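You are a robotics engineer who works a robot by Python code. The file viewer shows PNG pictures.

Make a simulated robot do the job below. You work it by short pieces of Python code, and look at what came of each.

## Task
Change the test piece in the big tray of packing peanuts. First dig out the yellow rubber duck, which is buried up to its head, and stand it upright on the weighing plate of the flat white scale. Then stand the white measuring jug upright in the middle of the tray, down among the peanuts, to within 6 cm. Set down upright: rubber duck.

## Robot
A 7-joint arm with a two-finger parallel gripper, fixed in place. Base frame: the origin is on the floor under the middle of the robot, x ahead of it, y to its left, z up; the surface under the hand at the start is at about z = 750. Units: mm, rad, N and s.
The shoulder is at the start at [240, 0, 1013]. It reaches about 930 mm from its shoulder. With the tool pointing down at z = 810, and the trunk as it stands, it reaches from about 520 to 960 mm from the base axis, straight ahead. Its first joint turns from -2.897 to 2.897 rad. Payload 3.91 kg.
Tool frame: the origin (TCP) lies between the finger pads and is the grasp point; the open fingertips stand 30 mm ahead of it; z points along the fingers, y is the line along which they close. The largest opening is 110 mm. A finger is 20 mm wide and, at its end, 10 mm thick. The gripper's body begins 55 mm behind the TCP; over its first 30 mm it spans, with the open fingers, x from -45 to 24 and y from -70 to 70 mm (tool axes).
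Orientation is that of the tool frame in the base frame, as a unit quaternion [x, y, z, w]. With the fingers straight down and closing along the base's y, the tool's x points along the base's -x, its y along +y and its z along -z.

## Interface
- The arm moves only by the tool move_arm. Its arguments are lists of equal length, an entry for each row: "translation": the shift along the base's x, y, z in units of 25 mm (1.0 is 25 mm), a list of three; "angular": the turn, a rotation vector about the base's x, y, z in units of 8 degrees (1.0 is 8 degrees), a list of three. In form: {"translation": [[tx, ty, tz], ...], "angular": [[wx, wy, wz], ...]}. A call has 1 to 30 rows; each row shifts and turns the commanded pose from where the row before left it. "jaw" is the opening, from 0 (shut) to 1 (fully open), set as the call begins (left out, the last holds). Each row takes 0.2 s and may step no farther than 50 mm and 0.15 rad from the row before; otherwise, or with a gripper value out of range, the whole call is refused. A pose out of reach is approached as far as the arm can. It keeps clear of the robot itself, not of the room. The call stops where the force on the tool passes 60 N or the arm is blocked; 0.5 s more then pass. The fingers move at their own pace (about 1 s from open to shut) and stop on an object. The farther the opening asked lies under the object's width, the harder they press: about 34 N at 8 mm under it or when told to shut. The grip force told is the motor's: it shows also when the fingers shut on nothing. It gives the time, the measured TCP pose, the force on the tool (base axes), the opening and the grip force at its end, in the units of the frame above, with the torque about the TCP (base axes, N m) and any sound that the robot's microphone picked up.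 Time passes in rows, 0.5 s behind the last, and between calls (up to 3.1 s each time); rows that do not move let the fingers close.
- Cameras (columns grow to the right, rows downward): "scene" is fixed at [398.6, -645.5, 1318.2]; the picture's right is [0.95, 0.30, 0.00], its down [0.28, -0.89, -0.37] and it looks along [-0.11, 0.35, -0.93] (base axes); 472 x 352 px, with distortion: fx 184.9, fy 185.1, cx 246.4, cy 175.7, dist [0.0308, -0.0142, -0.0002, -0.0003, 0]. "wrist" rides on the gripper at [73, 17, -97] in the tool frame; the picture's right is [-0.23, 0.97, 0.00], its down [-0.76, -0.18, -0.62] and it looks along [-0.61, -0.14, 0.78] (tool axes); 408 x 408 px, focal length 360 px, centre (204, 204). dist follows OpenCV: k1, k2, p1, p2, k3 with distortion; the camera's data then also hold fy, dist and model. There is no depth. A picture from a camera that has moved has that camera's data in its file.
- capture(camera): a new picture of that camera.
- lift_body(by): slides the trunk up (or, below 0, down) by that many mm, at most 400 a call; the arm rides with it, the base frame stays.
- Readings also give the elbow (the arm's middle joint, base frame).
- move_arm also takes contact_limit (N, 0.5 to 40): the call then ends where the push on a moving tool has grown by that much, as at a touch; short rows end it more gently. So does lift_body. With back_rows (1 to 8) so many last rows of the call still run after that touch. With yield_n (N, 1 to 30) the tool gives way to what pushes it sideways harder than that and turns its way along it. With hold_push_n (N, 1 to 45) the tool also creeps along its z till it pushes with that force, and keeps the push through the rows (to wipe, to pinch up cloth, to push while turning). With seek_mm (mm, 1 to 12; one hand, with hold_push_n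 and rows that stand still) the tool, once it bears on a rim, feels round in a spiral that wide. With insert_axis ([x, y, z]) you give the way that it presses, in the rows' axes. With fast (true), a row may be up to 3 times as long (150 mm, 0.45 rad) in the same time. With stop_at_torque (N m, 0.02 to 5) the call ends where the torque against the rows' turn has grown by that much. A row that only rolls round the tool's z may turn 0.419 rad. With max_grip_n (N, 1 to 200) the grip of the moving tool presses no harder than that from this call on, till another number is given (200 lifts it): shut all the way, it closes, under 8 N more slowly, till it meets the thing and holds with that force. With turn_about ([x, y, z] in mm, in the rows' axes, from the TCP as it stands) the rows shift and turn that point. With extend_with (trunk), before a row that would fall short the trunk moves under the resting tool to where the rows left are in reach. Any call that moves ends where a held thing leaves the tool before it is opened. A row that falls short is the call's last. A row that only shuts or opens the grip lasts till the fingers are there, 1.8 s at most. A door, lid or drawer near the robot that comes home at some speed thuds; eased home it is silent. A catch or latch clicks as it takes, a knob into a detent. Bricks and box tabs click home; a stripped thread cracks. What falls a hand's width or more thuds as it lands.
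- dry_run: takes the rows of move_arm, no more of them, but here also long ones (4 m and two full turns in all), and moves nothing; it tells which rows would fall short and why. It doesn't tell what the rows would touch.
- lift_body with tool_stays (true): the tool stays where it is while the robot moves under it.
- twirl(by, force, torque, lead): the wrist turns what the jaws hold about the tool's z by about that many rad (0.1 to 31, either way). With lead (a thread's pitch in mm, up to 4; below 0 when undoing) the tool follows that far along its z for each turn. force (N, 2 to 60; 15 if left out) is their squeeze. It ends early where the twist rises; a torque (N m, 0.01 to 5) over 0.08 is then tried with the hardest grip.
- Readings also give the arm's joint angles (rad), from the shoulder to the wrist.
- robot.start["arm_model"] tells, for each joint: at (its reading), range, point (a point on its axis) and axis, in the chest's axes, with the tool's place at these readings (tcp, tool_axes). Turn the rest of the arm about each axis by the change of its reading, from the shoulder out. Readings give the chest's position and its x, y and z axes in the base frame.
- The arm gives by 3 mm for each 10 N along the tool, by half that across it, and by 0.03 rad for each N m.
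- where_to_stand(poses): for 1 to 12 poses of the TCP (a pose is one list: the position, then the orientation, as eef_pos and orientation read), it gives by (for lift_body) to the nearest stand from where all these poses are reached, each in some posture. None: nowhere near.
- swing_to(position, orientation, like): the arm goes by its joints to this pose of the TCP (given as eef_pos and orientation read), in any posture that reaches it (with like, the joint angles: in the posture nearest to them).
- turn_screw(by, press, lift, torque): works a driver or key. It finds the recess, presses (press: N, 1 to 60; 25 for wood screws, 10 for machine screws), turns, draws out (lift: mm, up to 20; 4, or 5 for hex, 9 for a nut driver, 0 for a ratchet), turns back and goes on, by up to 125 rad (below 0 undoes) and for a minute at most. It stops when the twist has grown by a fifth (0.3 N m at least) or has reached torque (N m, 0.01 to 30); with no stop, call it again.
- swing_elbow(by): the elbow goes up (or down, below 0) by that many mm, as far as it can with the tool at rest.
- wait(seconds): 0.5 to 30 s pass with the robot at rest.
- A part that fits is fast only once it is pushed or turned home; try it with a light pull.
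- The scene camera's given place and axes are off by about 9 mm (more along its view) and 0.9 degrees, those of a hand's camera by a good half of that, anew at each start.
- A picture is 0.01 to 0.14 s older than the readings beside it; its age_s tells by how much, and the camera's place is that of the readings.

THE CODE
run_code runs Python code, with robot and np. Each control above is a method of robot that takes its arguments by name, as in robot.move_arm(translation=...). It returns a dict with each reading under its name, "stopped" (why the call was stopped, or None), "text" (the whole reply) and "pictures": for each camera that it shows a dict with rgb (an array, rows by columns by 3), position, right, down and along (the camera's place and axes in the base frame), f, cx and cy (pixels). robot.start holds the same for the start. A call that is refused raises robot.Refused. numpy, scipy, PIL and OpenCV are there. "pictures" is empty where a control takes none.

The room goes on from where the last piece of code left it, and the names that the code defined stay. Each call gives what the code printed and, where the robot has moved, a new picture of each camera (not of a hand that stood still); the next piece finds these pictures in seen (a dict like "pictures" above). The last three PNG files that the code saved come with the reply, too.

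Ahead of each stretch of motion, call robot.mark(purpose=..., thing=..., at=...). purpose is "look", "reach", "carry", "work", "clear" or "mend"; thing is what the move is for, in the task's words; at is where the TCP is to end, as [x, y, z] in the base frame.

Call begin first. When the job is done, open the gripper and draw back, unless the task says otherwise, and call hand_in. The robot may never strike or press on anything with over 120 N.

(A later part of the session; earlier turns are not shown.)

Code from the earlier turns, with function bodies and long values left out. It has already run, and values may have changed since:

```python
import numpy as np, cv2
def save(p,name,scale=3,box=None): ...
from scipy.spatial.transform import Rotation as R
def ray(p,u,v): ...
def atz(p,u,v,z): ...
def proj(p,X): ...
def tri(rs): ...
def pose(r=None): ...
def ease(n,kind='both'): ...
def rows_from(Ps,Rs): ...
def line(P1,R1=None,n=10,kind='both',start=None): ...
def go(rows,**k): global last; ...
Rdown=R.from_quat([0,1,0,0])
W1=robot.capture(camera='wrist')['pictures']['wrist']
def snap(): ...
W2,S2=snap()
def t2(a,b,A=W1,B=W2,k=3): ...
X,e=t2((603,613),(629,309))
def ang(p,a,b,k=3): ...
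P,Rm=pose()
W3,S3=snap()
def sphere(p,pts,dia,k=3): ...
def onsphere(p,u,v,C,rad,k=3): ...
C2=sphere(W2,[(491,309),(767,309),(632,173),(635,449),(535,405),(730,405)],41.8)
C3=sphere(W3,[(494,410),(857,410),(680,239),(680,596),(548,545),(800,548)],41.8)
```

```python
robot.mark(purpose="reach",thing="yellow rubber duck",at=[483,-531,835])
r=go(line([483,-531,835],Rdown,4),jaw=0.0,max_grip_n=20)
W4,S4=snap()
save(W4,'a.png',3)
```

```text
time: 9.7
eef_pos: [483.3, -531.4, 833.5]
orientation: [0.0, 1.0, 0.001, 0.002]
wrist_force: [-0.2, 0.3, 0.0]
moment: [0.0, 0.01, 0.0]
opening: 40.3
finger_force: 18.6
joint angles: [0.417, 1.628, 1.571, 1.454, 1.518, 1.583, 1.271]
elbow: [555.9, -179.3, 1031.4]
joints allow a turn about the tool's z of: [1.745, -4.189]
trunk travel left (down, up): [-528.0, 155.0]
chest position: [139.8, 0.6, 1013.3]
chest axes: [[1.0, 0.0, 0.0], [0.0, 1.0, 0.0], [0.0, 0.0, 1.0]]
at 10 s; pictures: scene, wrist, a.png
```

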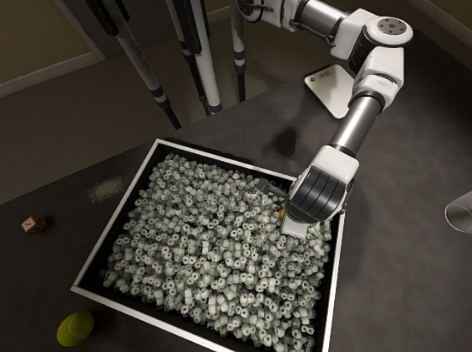

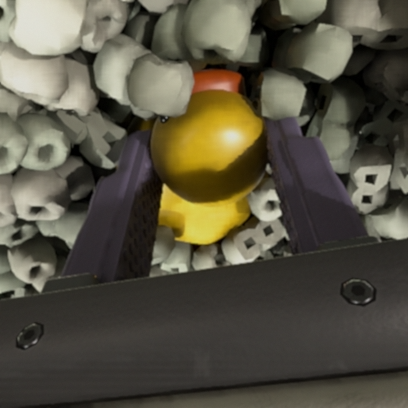

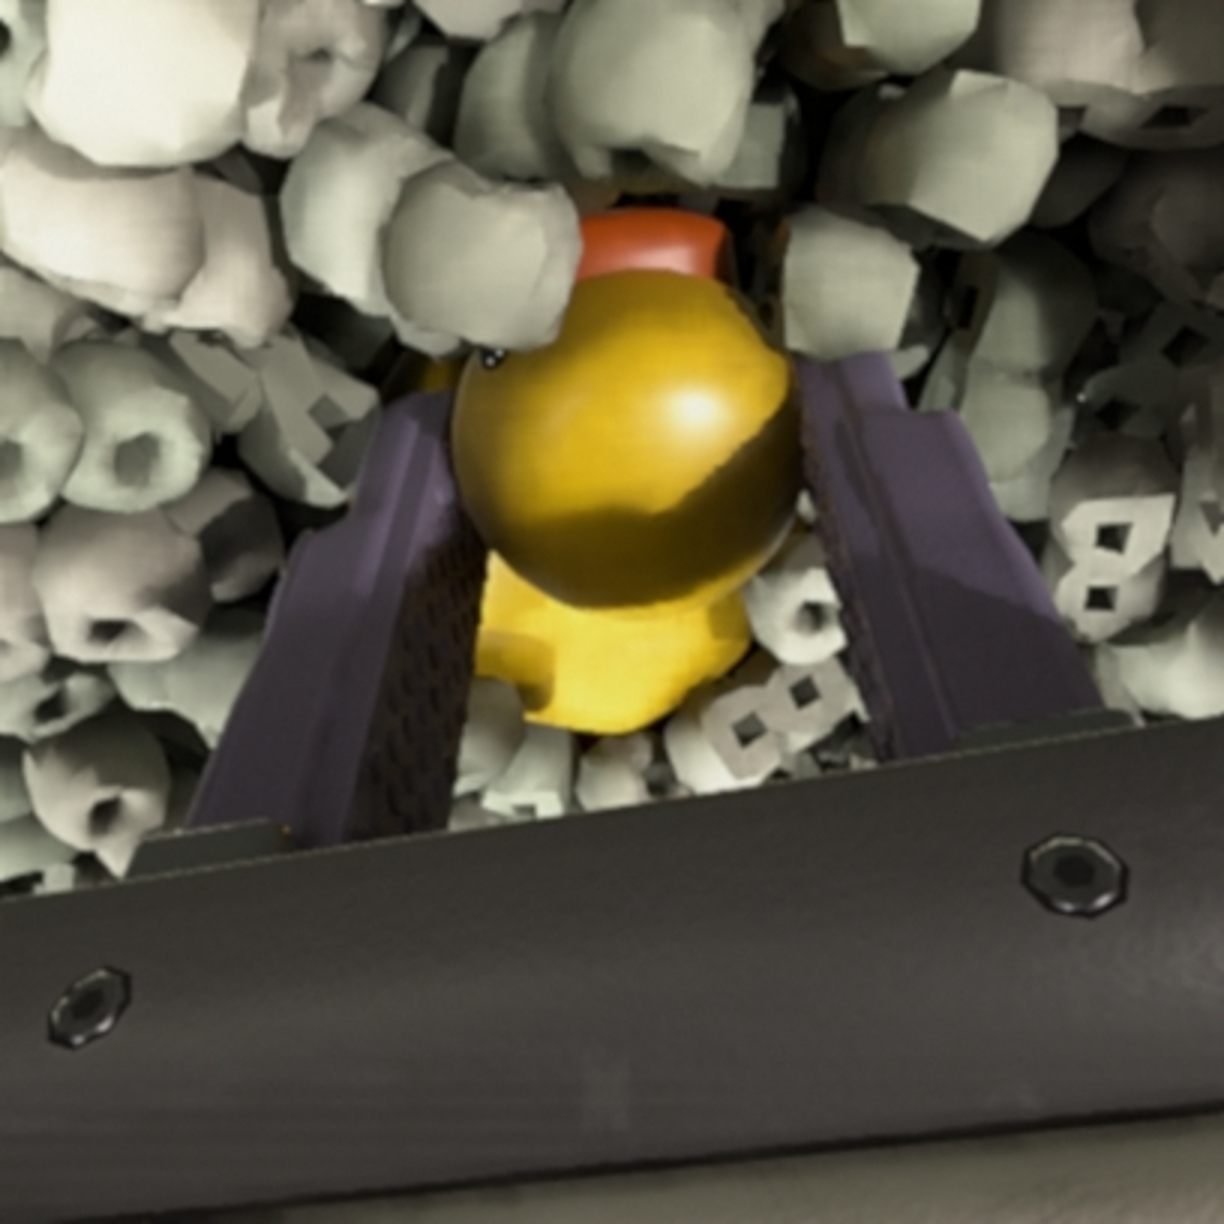

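```python
robot.mark(purpose="carry",thing="yellow rubber duck",at=[483,-531,955])
r=go(line([483,-531,955],Rdown,16))
W5,S5=snap()
save(W5,'a.png',3);save(S5,'b.png',6,(230,130,390,280))
```

```text
time: 13.8
eef_pos: [482.7, -531.4, 956.2]
orientation: [0.0, 1.0, 0.001, 0.002]
wrist_force: [0.4, 0.0, 0.3]
moment: [0.0, 0.01, 0.0]
opening: 40.3
finger_force: 18.4
joint angles: [0.442, 1.789, 1.445, 1.367, 1.384, 1.74, 1.306]
elbow: [543.0, -178.2, 1094.2]
joints allow a turn about the tool's z of: [1.571, -4.363]
trunk travel left (down, up): [-528.0, 155.0]
chest position: [139.8, 0.6, 1013.3]
chest axes: [[1.0, 0.0, 0.0], [0.0, 1.0, 0.0], [0.0, 0.0, 1.0]]
at 14 s; pictures: scene, wrist, a.png, b.png
```

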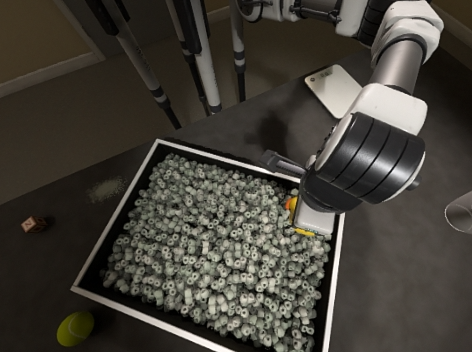

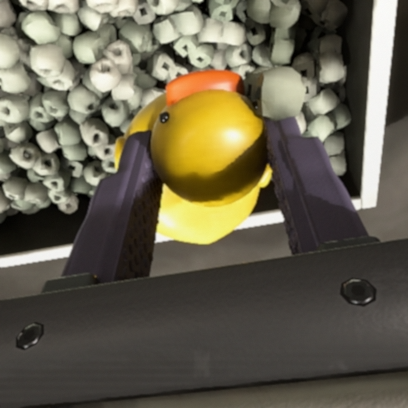

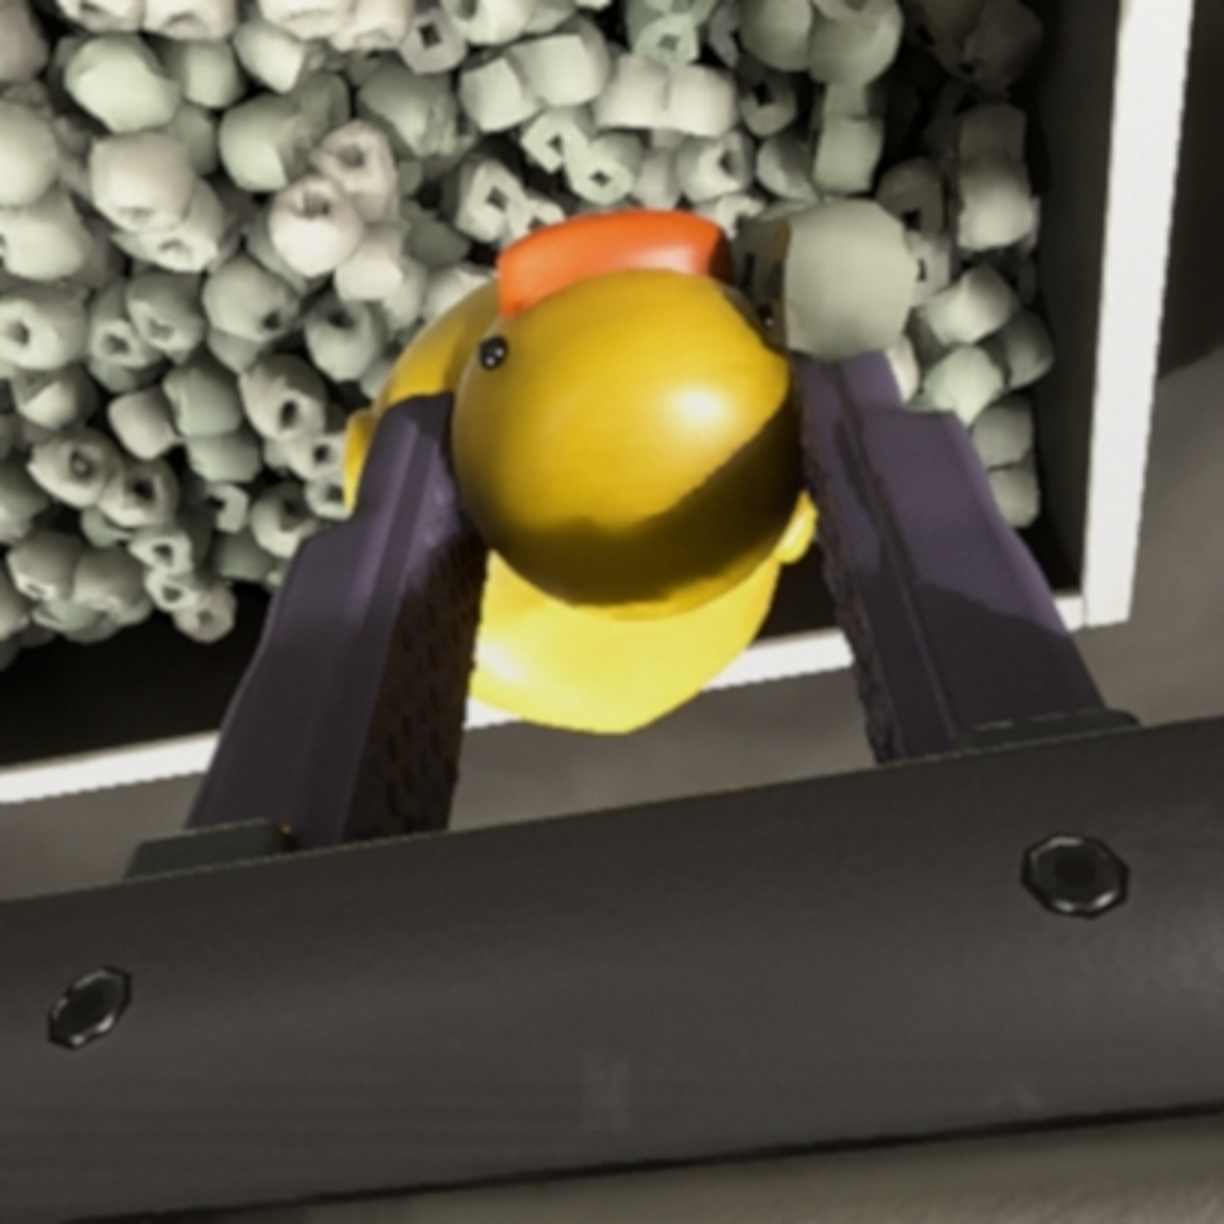

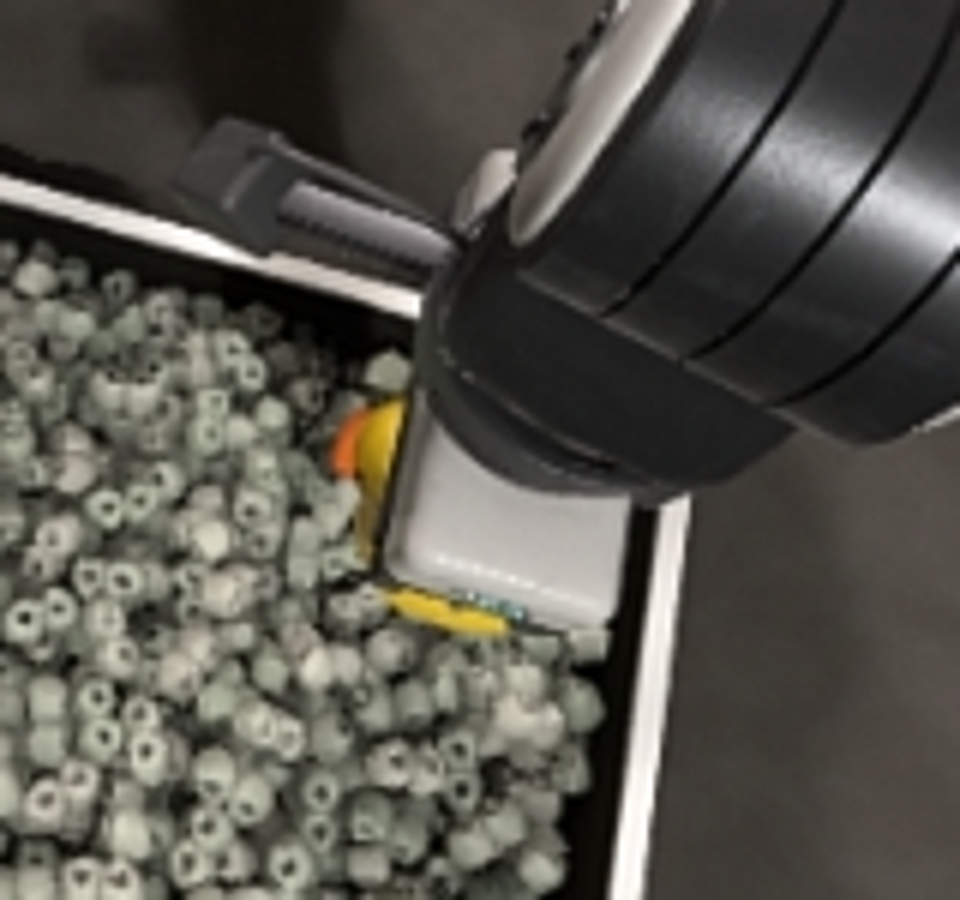

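```python
def save2(p,name,scale,box,gamma=1.0):
    a=np.asarray(p['rgb']).astype(float)/255
    save({'rgb':(a**gamma*255)},name,scale,box)
save2(W5,'a.png',9,(215,45,325,155),0.6);save2(W4,'b.png',9,(215,45,325,155),0.6)
C5=sphere(W5,[(452,435),(803,435),(640,269),(615,607),(500,560),(760,565)],41.8);print(C5-pose()[0])
print(onsphere(W5,493,353,C5,21.3),onsphere(W5,768,316,C5,21.3))
print(tri([ray(W5,850/3,280/3),ray(S5,230+385/6,130+370/6)]),tri([ray(W5,610/3,225/3),ray(S5,230+338/6,130+442/6)]))
```

```text
[ -7.2   4.7 -20. ]
[-17.3 -11.6   4.4] [-10.8  19.   -3.9]
(array([ 465.9, -498.2,  920.7]), [np.float64(2.39349249586891), np.float64(2.393492495869015)]) (array([ 458. , -526.1,  904. ]), [np.float64(2.018620885623528), np.float64(2.018620885623647)])
at 14 s; pictures: a.png, b.png
```

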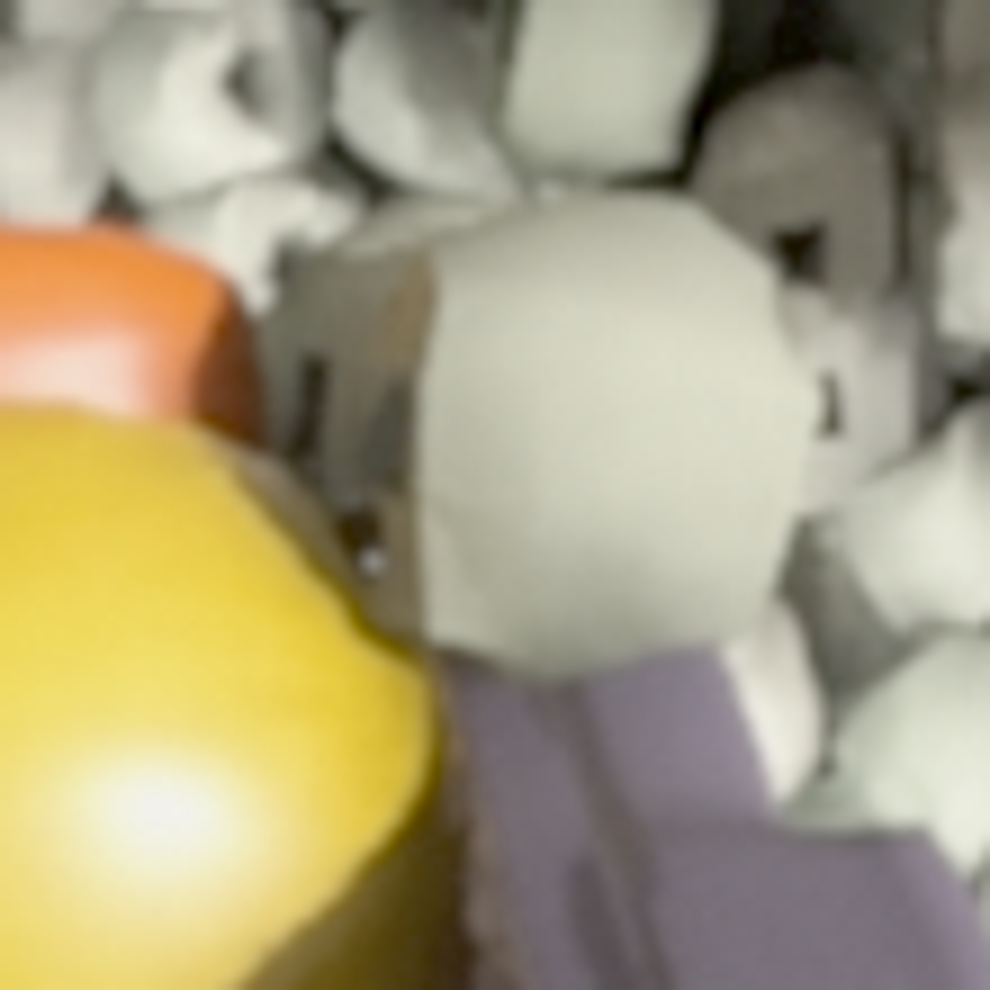

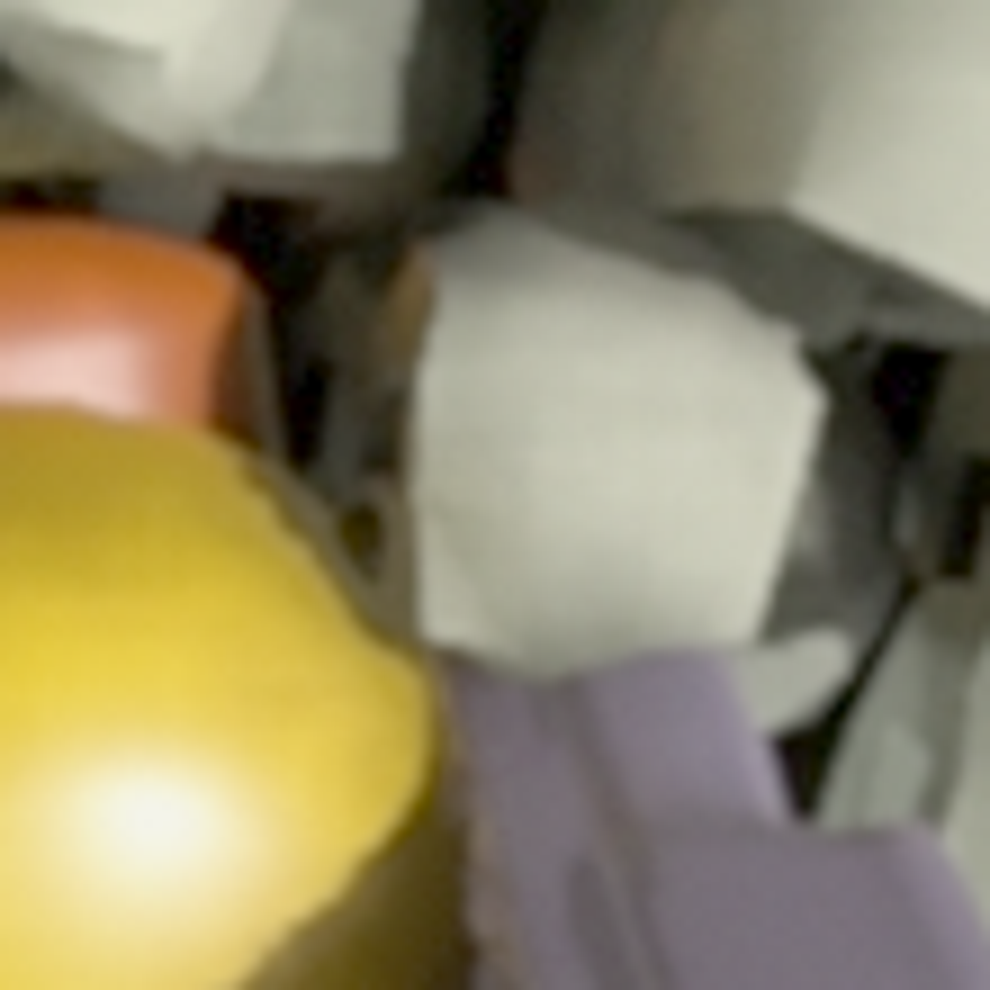

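```python
a=np.array([-0.55,-0.835,0]);Rt=R.from_rotvec(a*np.radians(42))*Rdown
rows=line([445,-545,935],Rt,9)
print(robot.dry_run(**rows)['text'])
robot.mark(purpose="work",thing="yellow rubber duck (tip the packing peanut off over the tray)",at=[445,-545,935])
r=go(rows)
W6,S6=snap()
save(W6,'a.png',3);save(S6,'b.png',6,(210,130,370,280))
```

```text
every row is in reach
time: 15.9
eef_pos: [445.1, -544.2, 932.8]
orientation: [0.002, 0.933, -0.2, 0.298]
wrist_force: [0.4, 0.3, -1.0]
moment: [-0.01, 0.05, 0.0]
opening: 40.3
finger_force: 18.3
joint angles: [0.426, 1.904, 1.628, 1.876, 1.995, 1.532, 0.801]
elbow: [535.1, -174.1, 1129.4]
joints allow a turn about the tool's z of: [2.269, -4.189]
trunk travel left (down, up): [-528.0, 155.0]
chest position: [139.8, 0.6, 1013.1]
chest axes: [[1.0, 0.0, 0.0001], [0.0, 1.0, 0.0001], [-0.0001, -0.0001, 1.0]]
at 16 s; pictures: scene, wrist, a.png, b.png
```

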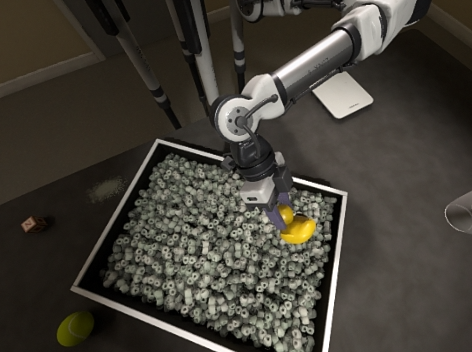

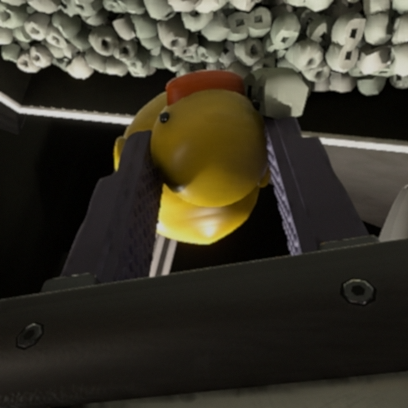

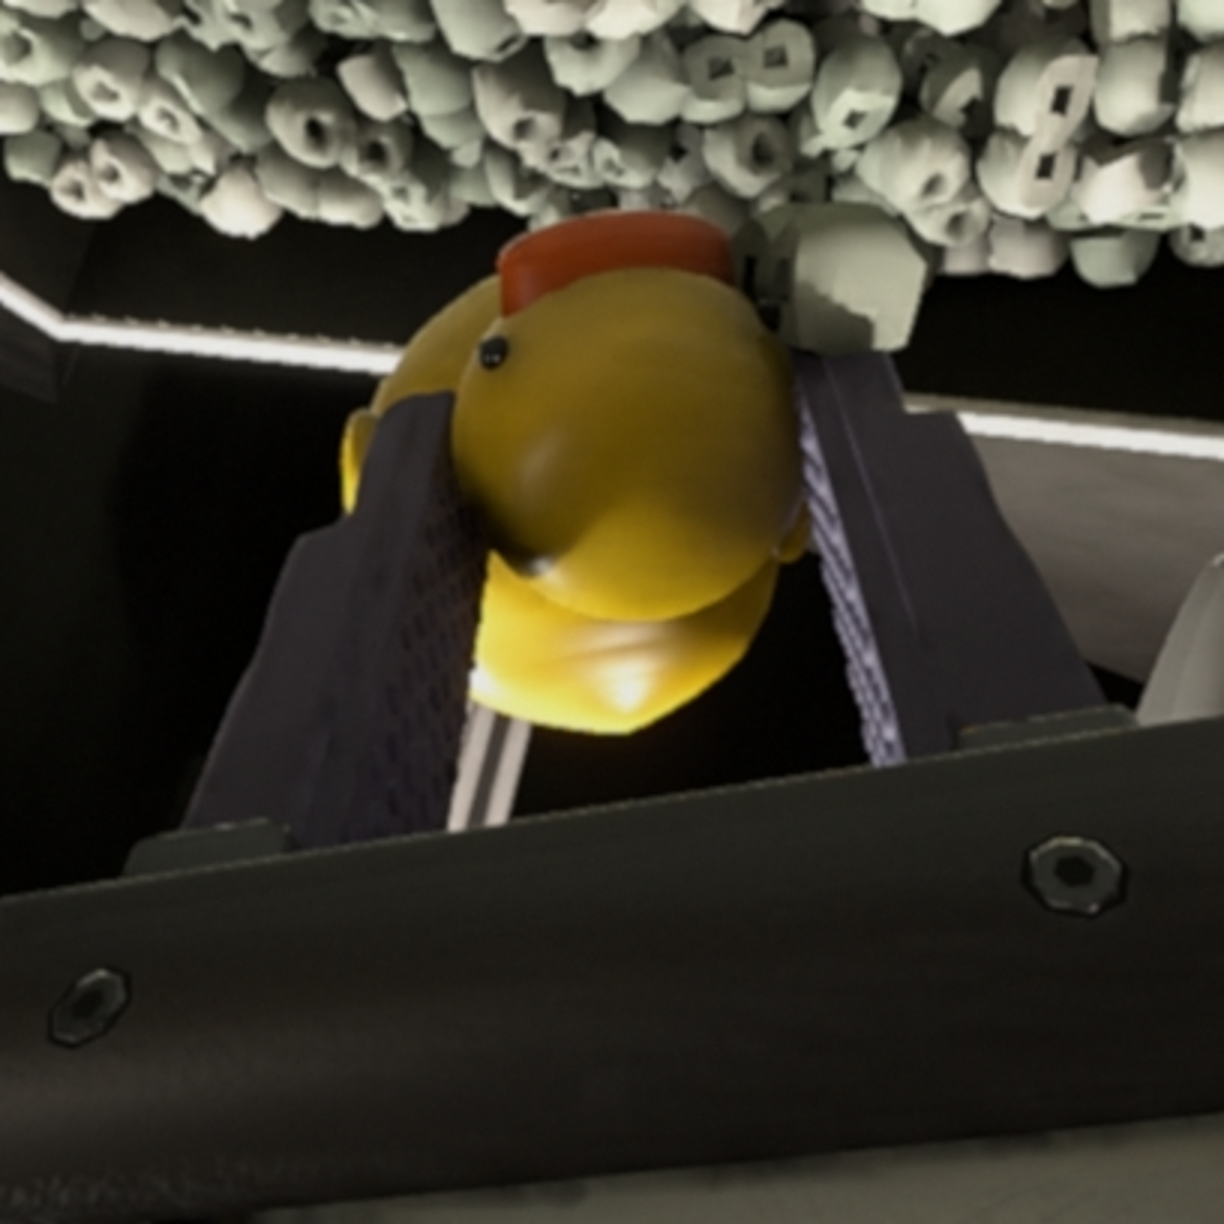

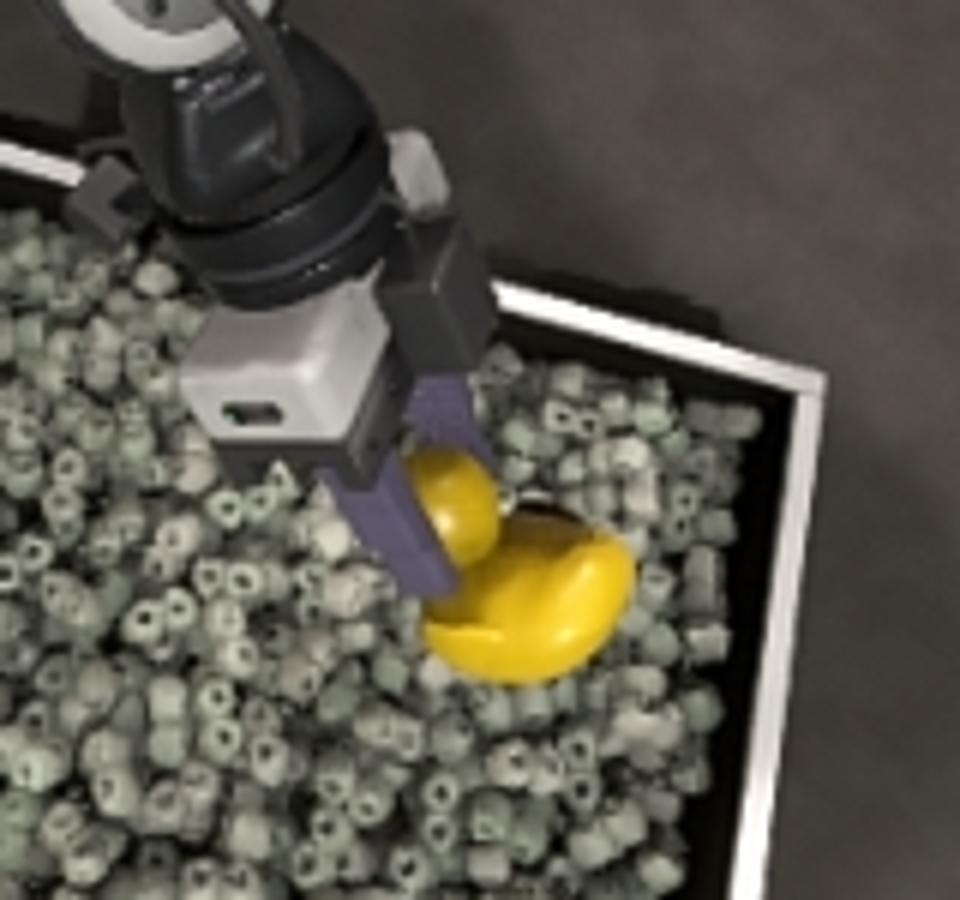

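```python
Rlev=R.from_rotvec(np.radians([14,-3,0]))*Rdown
H=np.array([0,0,19.])
P1=np.array([478,-540,885])-Rlev.apply(H);P2=np.array([478,-540,848])-Rlev.apply(H)
print(robot.dry_run(**line(P2,Rlev,10))['text'])
robot.mark(purpose="mend",thing="yellow rubber duck (free the pinched packing peanut)",at=P2.tolist())
r=go(line(P1,Rlev,11))
r=go(line(P2,Rlev,8,'lin'),contact_limit=2.5)
W7,S7=snap()
save(W7,'a.png',3);save(S7,'b.png',6,(210,130,370,280))
```

```text
every row is in reach
time: 18.7
eef_pos: [477.1, -544.4, 903.6]
orientation: [0.001, 0.992, 0.126, 0.027]
wrist_force: [0.0, 0.2, 0.0]
moment: [0.0, 0.01, -0.02]
opening: 40.3
finger_force: 18.1
joint angles: [0.632, 1.806, 1.681, 1.148, 1.314, 1.824, 1.377]
elbow: [501.7, -234.7, 1092.0]
joints allow a turn about the tool's z of: [1.571, -4.538]
trunk travel left (down, up): [-528.0, 155.0]
chest position: [139.4, 0.0, 1013.6]
chest axes: [[1.0, 0.0, 0.0001], [0.0, 1.0, 0.0], [-0.0001, 0.0, 1.0]]
time: 20.7
eef_pos: [478.0, -546.2, 866.9]
orientation: [0.0, 0.992, 0.121, 0.028]
wrist_force: [0.0, -0.2, -0.5]
moment: [0.01, 0.0, -0.02]
opening: 40.3
finger_force: 18.8
joint angles: [0.625, 1.761, 1.707, 1.175, 1.347, 1.77, 1.363]
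elbow: [506.9, -232.9, 1076.7]
joints allow a turn about the tool's z of: [1.571, -4.538]
trunk travel left (down, up): [-528.0, 155.0]
chest position: [139.5, -0.1, 1013.6]
chest axes: [[1.0, 0.0, -0.0001], [0.0, 1.0, 0.0001], [0.0001, -0.0001, 1.0]]
at 21 s; pictures: scene, wrist, a.png, b.png
```

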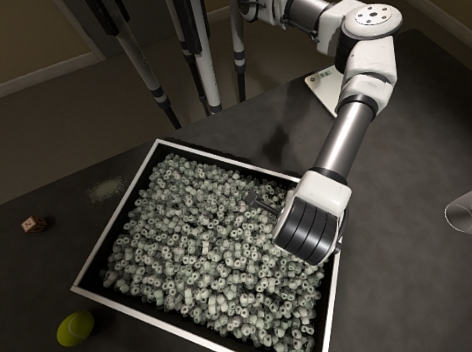

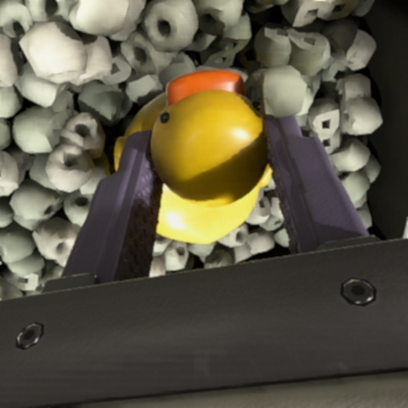

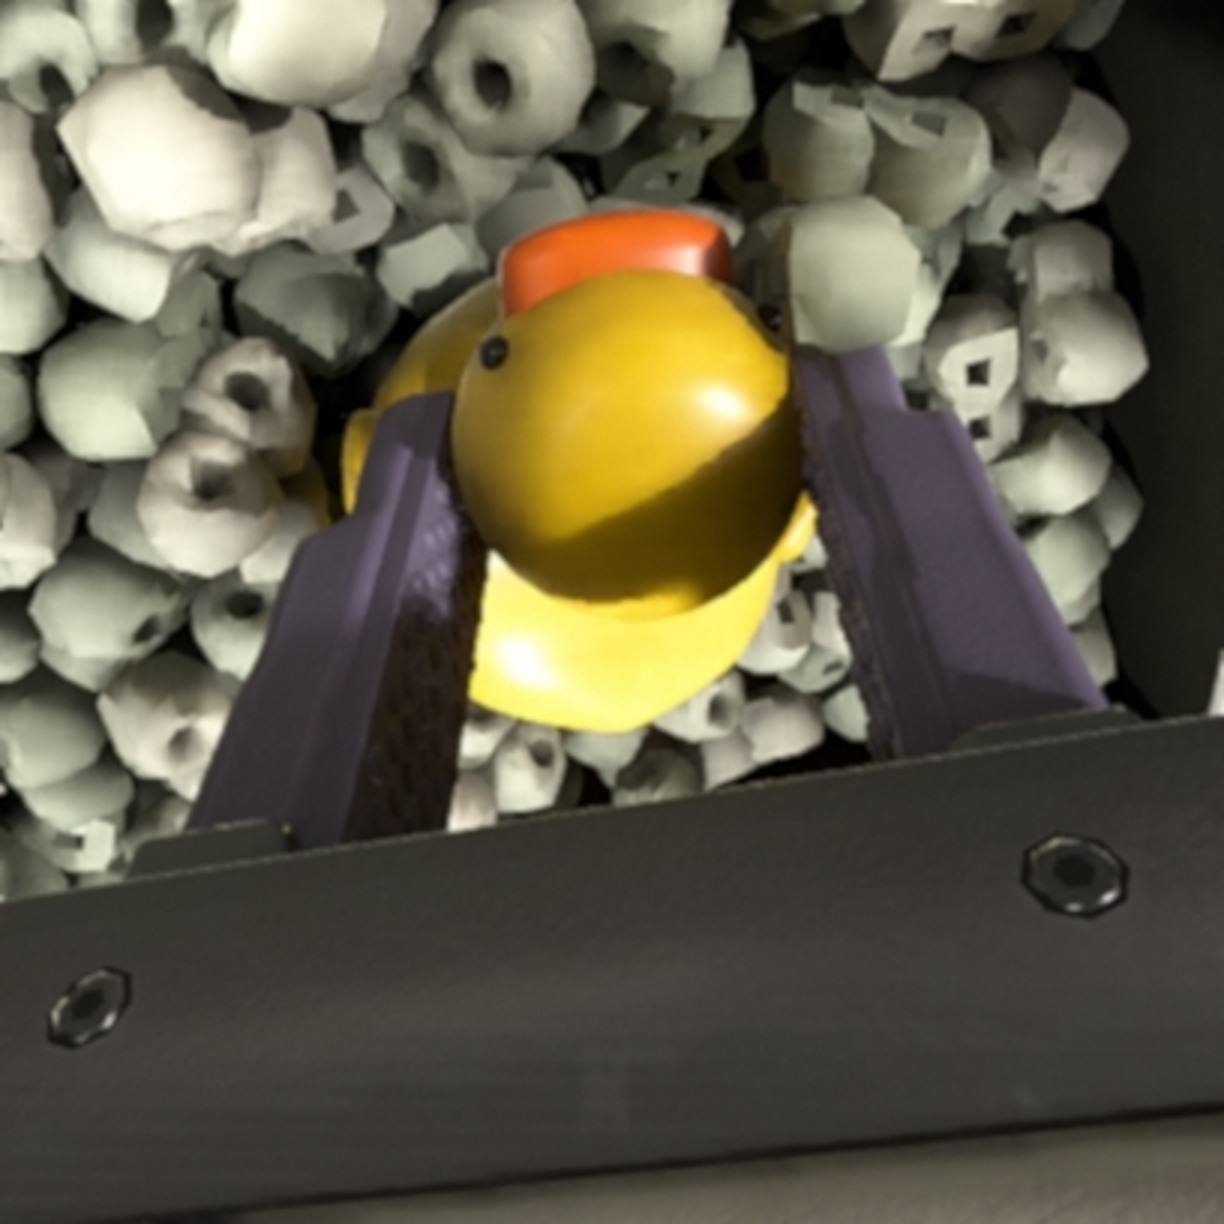

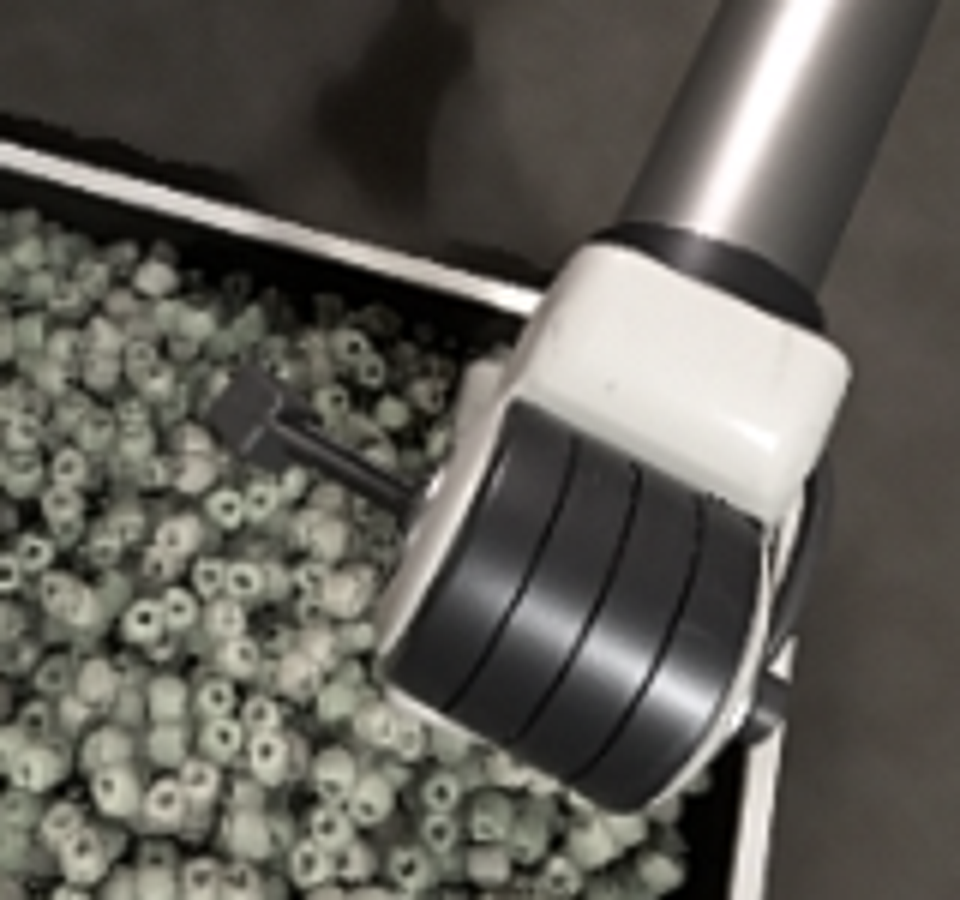

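```python
r=robot.wait(seconds=0.8);print(r['text'])
```

```text
time: 21.5
eef_pos: [478.1, -546.1, 866.9]
orientation: [0.0, 0.992, 0.12, 0.028]
wrist_force: [-0.8, -0.1, -0.6]
mean force: [-0.03, -0.13, -0.38]
moment: [-0.05, -0.01, 0.01]
opening: 40.3
finger_force: 18.2
joint angles: [0.623, 1.761, 1.707, 1.175, 1.349, 1.77, 1.363]
elbow: [506.9, -232.9, 1076.7]
trunk travel left (down, up): [-528.0, 155.0]
chest position: [139.5, 0.0, 1013.7]
chest axes: [[1.0, 0.0, 0.0], [0.0, 1.0, 0.0], [0.0, 0.0, 1.0]]
at 22 s; pictures: scene, wrist
```

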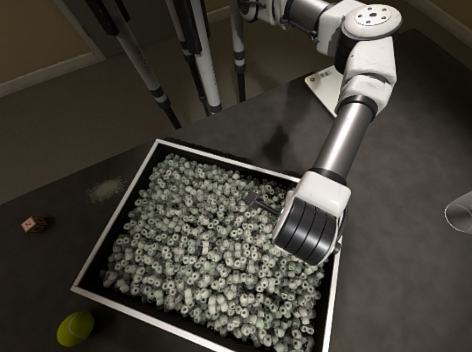

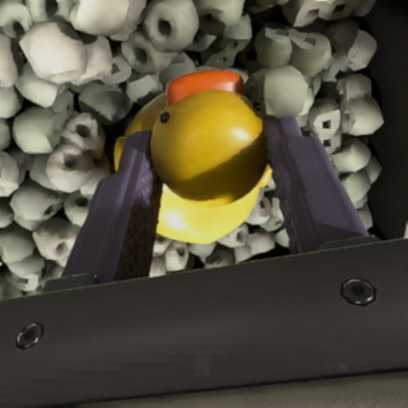

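```python
P3=pose()[0]+[0,0,-17]
robot.mark(purpose="mend",thing="yellow rubber duck (free the pinched packing peanut)",at=P3.tolist())
rows=line(P3,Rlev,6,'lin')
def still(rows,n):
    return dict(translation=rows['translation']+[[0,0,0]]*n,angular=rows['angular']+[[0,0,0]]*n)
r=go(still(rows,3),contact_limit=1.5)
W7,S7=snap()
save(W7,'a.png',3)
```

```text
time: 23.5
eef_pos: [477.1, -543.5, 852.5]
orientation: [0.001, 0.993, 0.12, 0.024]
wrist_force: [-0.5, 0.1, 0.9]
mean force: [-0.04, 0.1, -0.25]
moment: [0.01, 0.01, 0.02]
opening: 40.3
finger_force: 19.1
joint angles: [0.618, 1.738, 1.714, 1.187, 1.358, 1.747, 1.358]
elbow: [507.4, -235.3, 1069.9]
joints allow a turn about the tool's z of: [1.571, -4.538]
trunk travel left (down, up): [-528.0, 155.0]
chest position: [139.5, 0.0, 1013.7]
chest axes: [[1.0, 0.0, 0.0], [0.0, 1.0, 0.0], [0.0, 0.0, 1.0]]
at 24 s; pictures: scene, wrist, a.png
```

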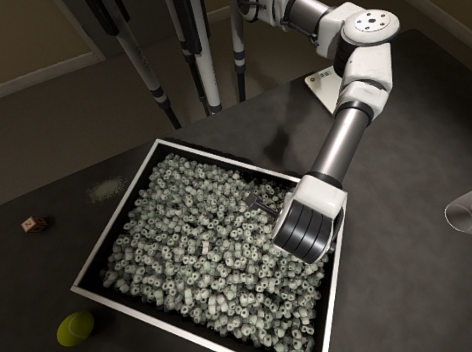

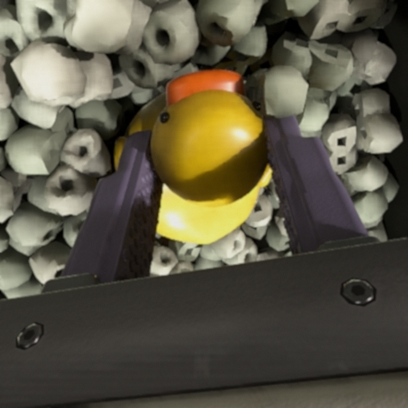

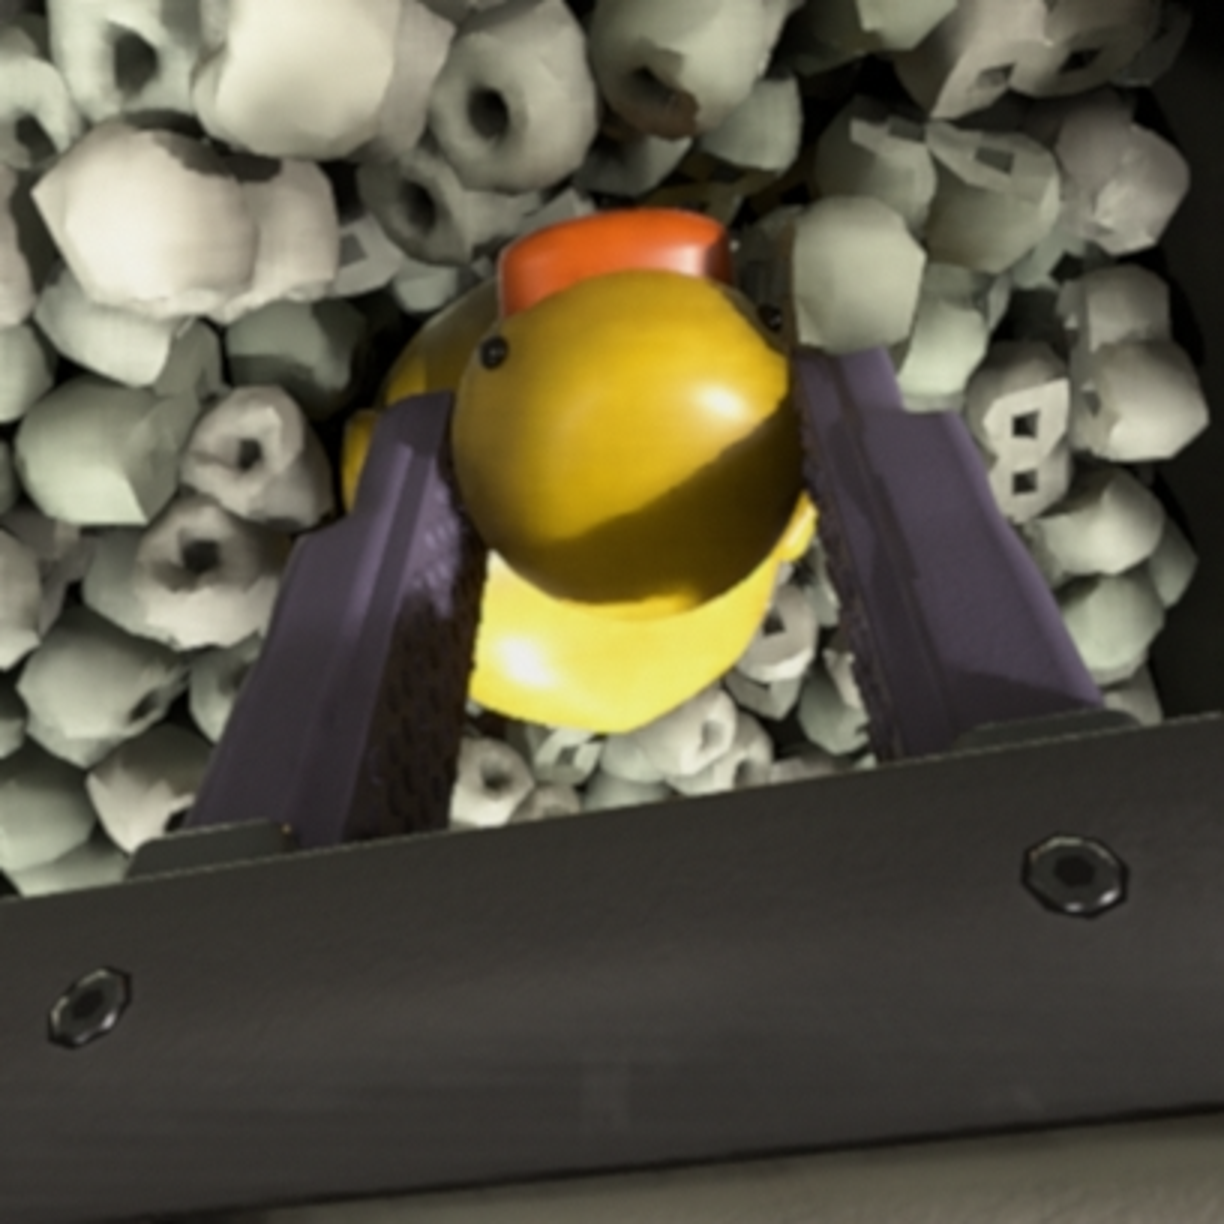

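```python
P3=pose()[0]+[0,0,-16]
robot.mark(purpose="mend",thing="yellow rubber duck (free the pinched packing peanut)",at=P3.tolist())
r=go(still(line(P3,Rlev,7,'lin'),2),contact_limit=1.5)
W7,S7=snap()
save(W7,'a.png',3)
```

```text
time: 26.2
eef_pos: [478.1, -545.1, 839.5]
orientation: [-0.003, 0.992, 0.123, 0.023]
wrist_force: [-0.7, 0.3, 0.2]
moment: [-0.02, 0.0, 0.03]
opening: 40.3
finger_force: 18.0
joint angles: [0.623, 1.721, 1.726, 1.178, 1.365, 1.737, 1.353]
elbow: [506.4, -237.0, 1063.5]
joints allow a turn about the tool's z of: [1.571, -4.538]
trunk travel left (down, up): [-528.0, 155.0]
chest position: [139.5, 0.0, 1013.6]
chest axes: [[1.0, 0.0, 0.0], [0.0, 1.0, 0.0], [0.0, 0.0, 1.0]]
stopped in row 8: the force on the tool changed by as much as was asked; the commanded pose now lies on the row's line, as far along as the tool got
at 27 s; pictures: scene, wrist, a.png
```

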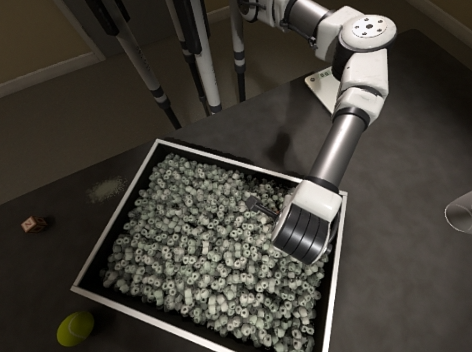

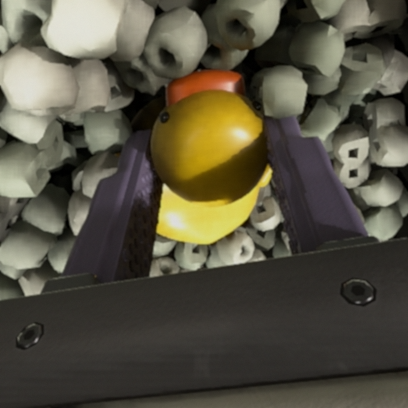

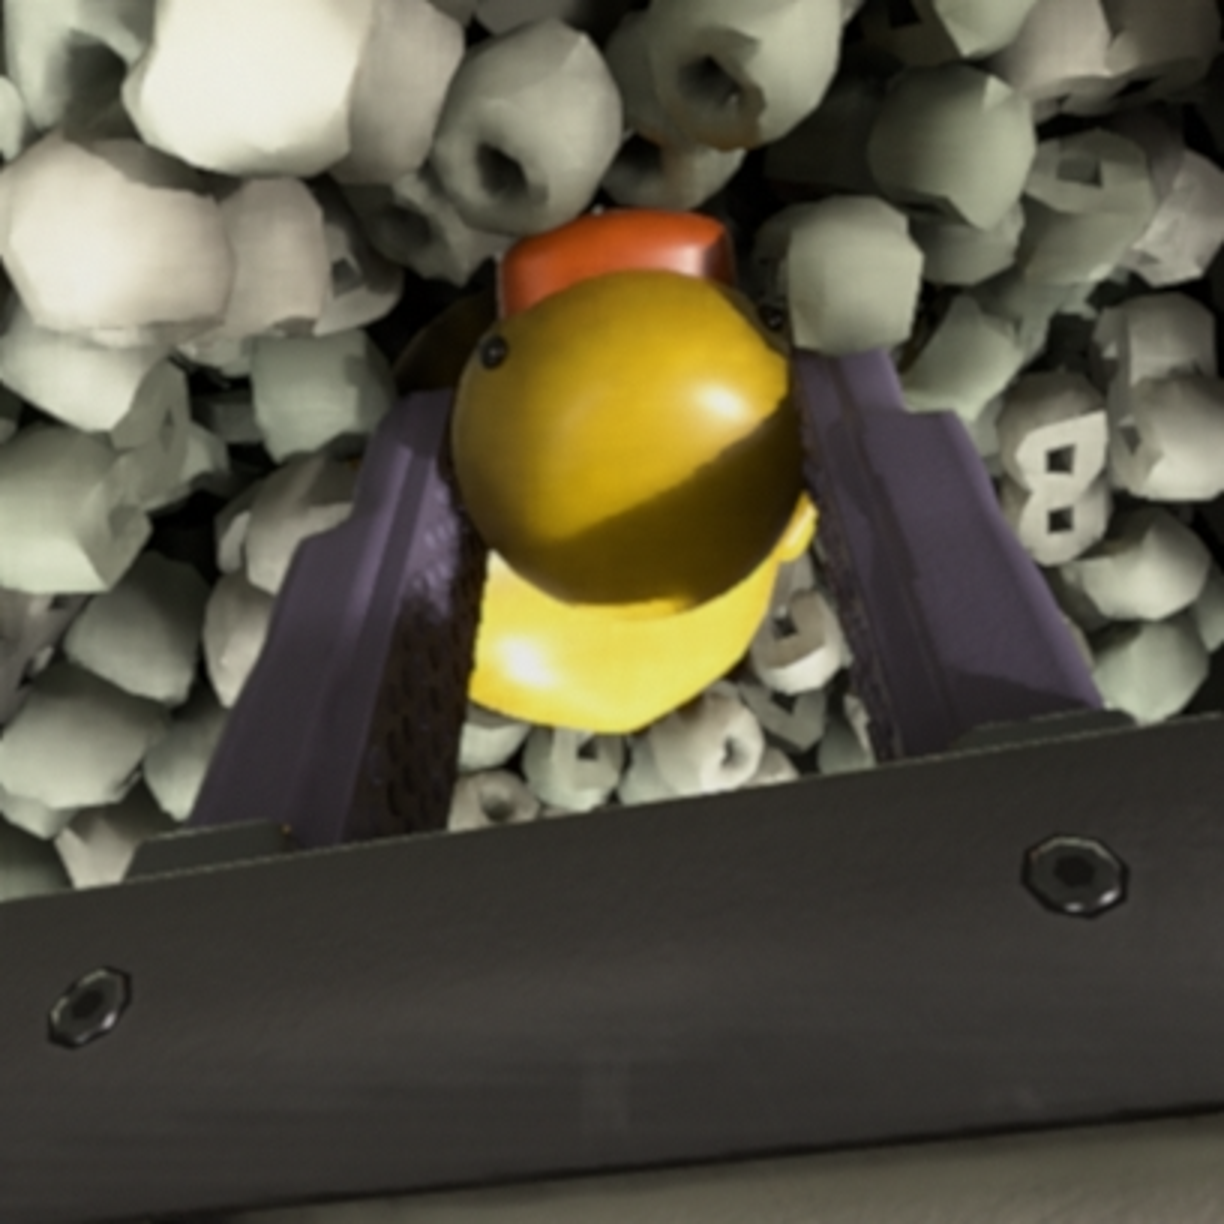

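```python
P3=pose()[0]+Rlev.apply([0,0,-3.5])
robot.mark(purpose="mend",thing="yellow rubber duck (free the pinched packing peanut)",at=P3.tolist())
rows=line(P3,Rlev,2,'lin')
rows=dict(translation=[[0,0,0]]*3+rows['translation'],angular=[[0,0,0]]*3+rows['angular'])
r=go(rows,jaw=0.47)
W8,S8=snap()
save(W8,'a.png',3)
```

```text
time: 28.6
eef_pos: [475.5, -545.1, 842.0]
orientation: [-0.001, 0.992, 0.124, 0.027]
wrist_force: [0.3, -0.2, -0.6]
moment: [-0.02, 0.0, -0.01]
opening: 51.4
finger_force: 0.0
joint angles: [0.627, 1.728, 1.726, 1.18, 1.367, 1.744, 1.356]
elbow: [506.8, -237.3, 1064.5]
joints allow a turn about the tool's z of: [1.571, -4.538]
trunk travel left (down, up): [-528.0, 155.0]
chest position: [139.5, 0.0, 1013.7]
chest axes: [[1.0, 0.0, 0.0], [0.0, 1.0, 0.0], [0.0, 0.0, 1.0]]
at 29 s; pictures: scene, wrist, a.png
```

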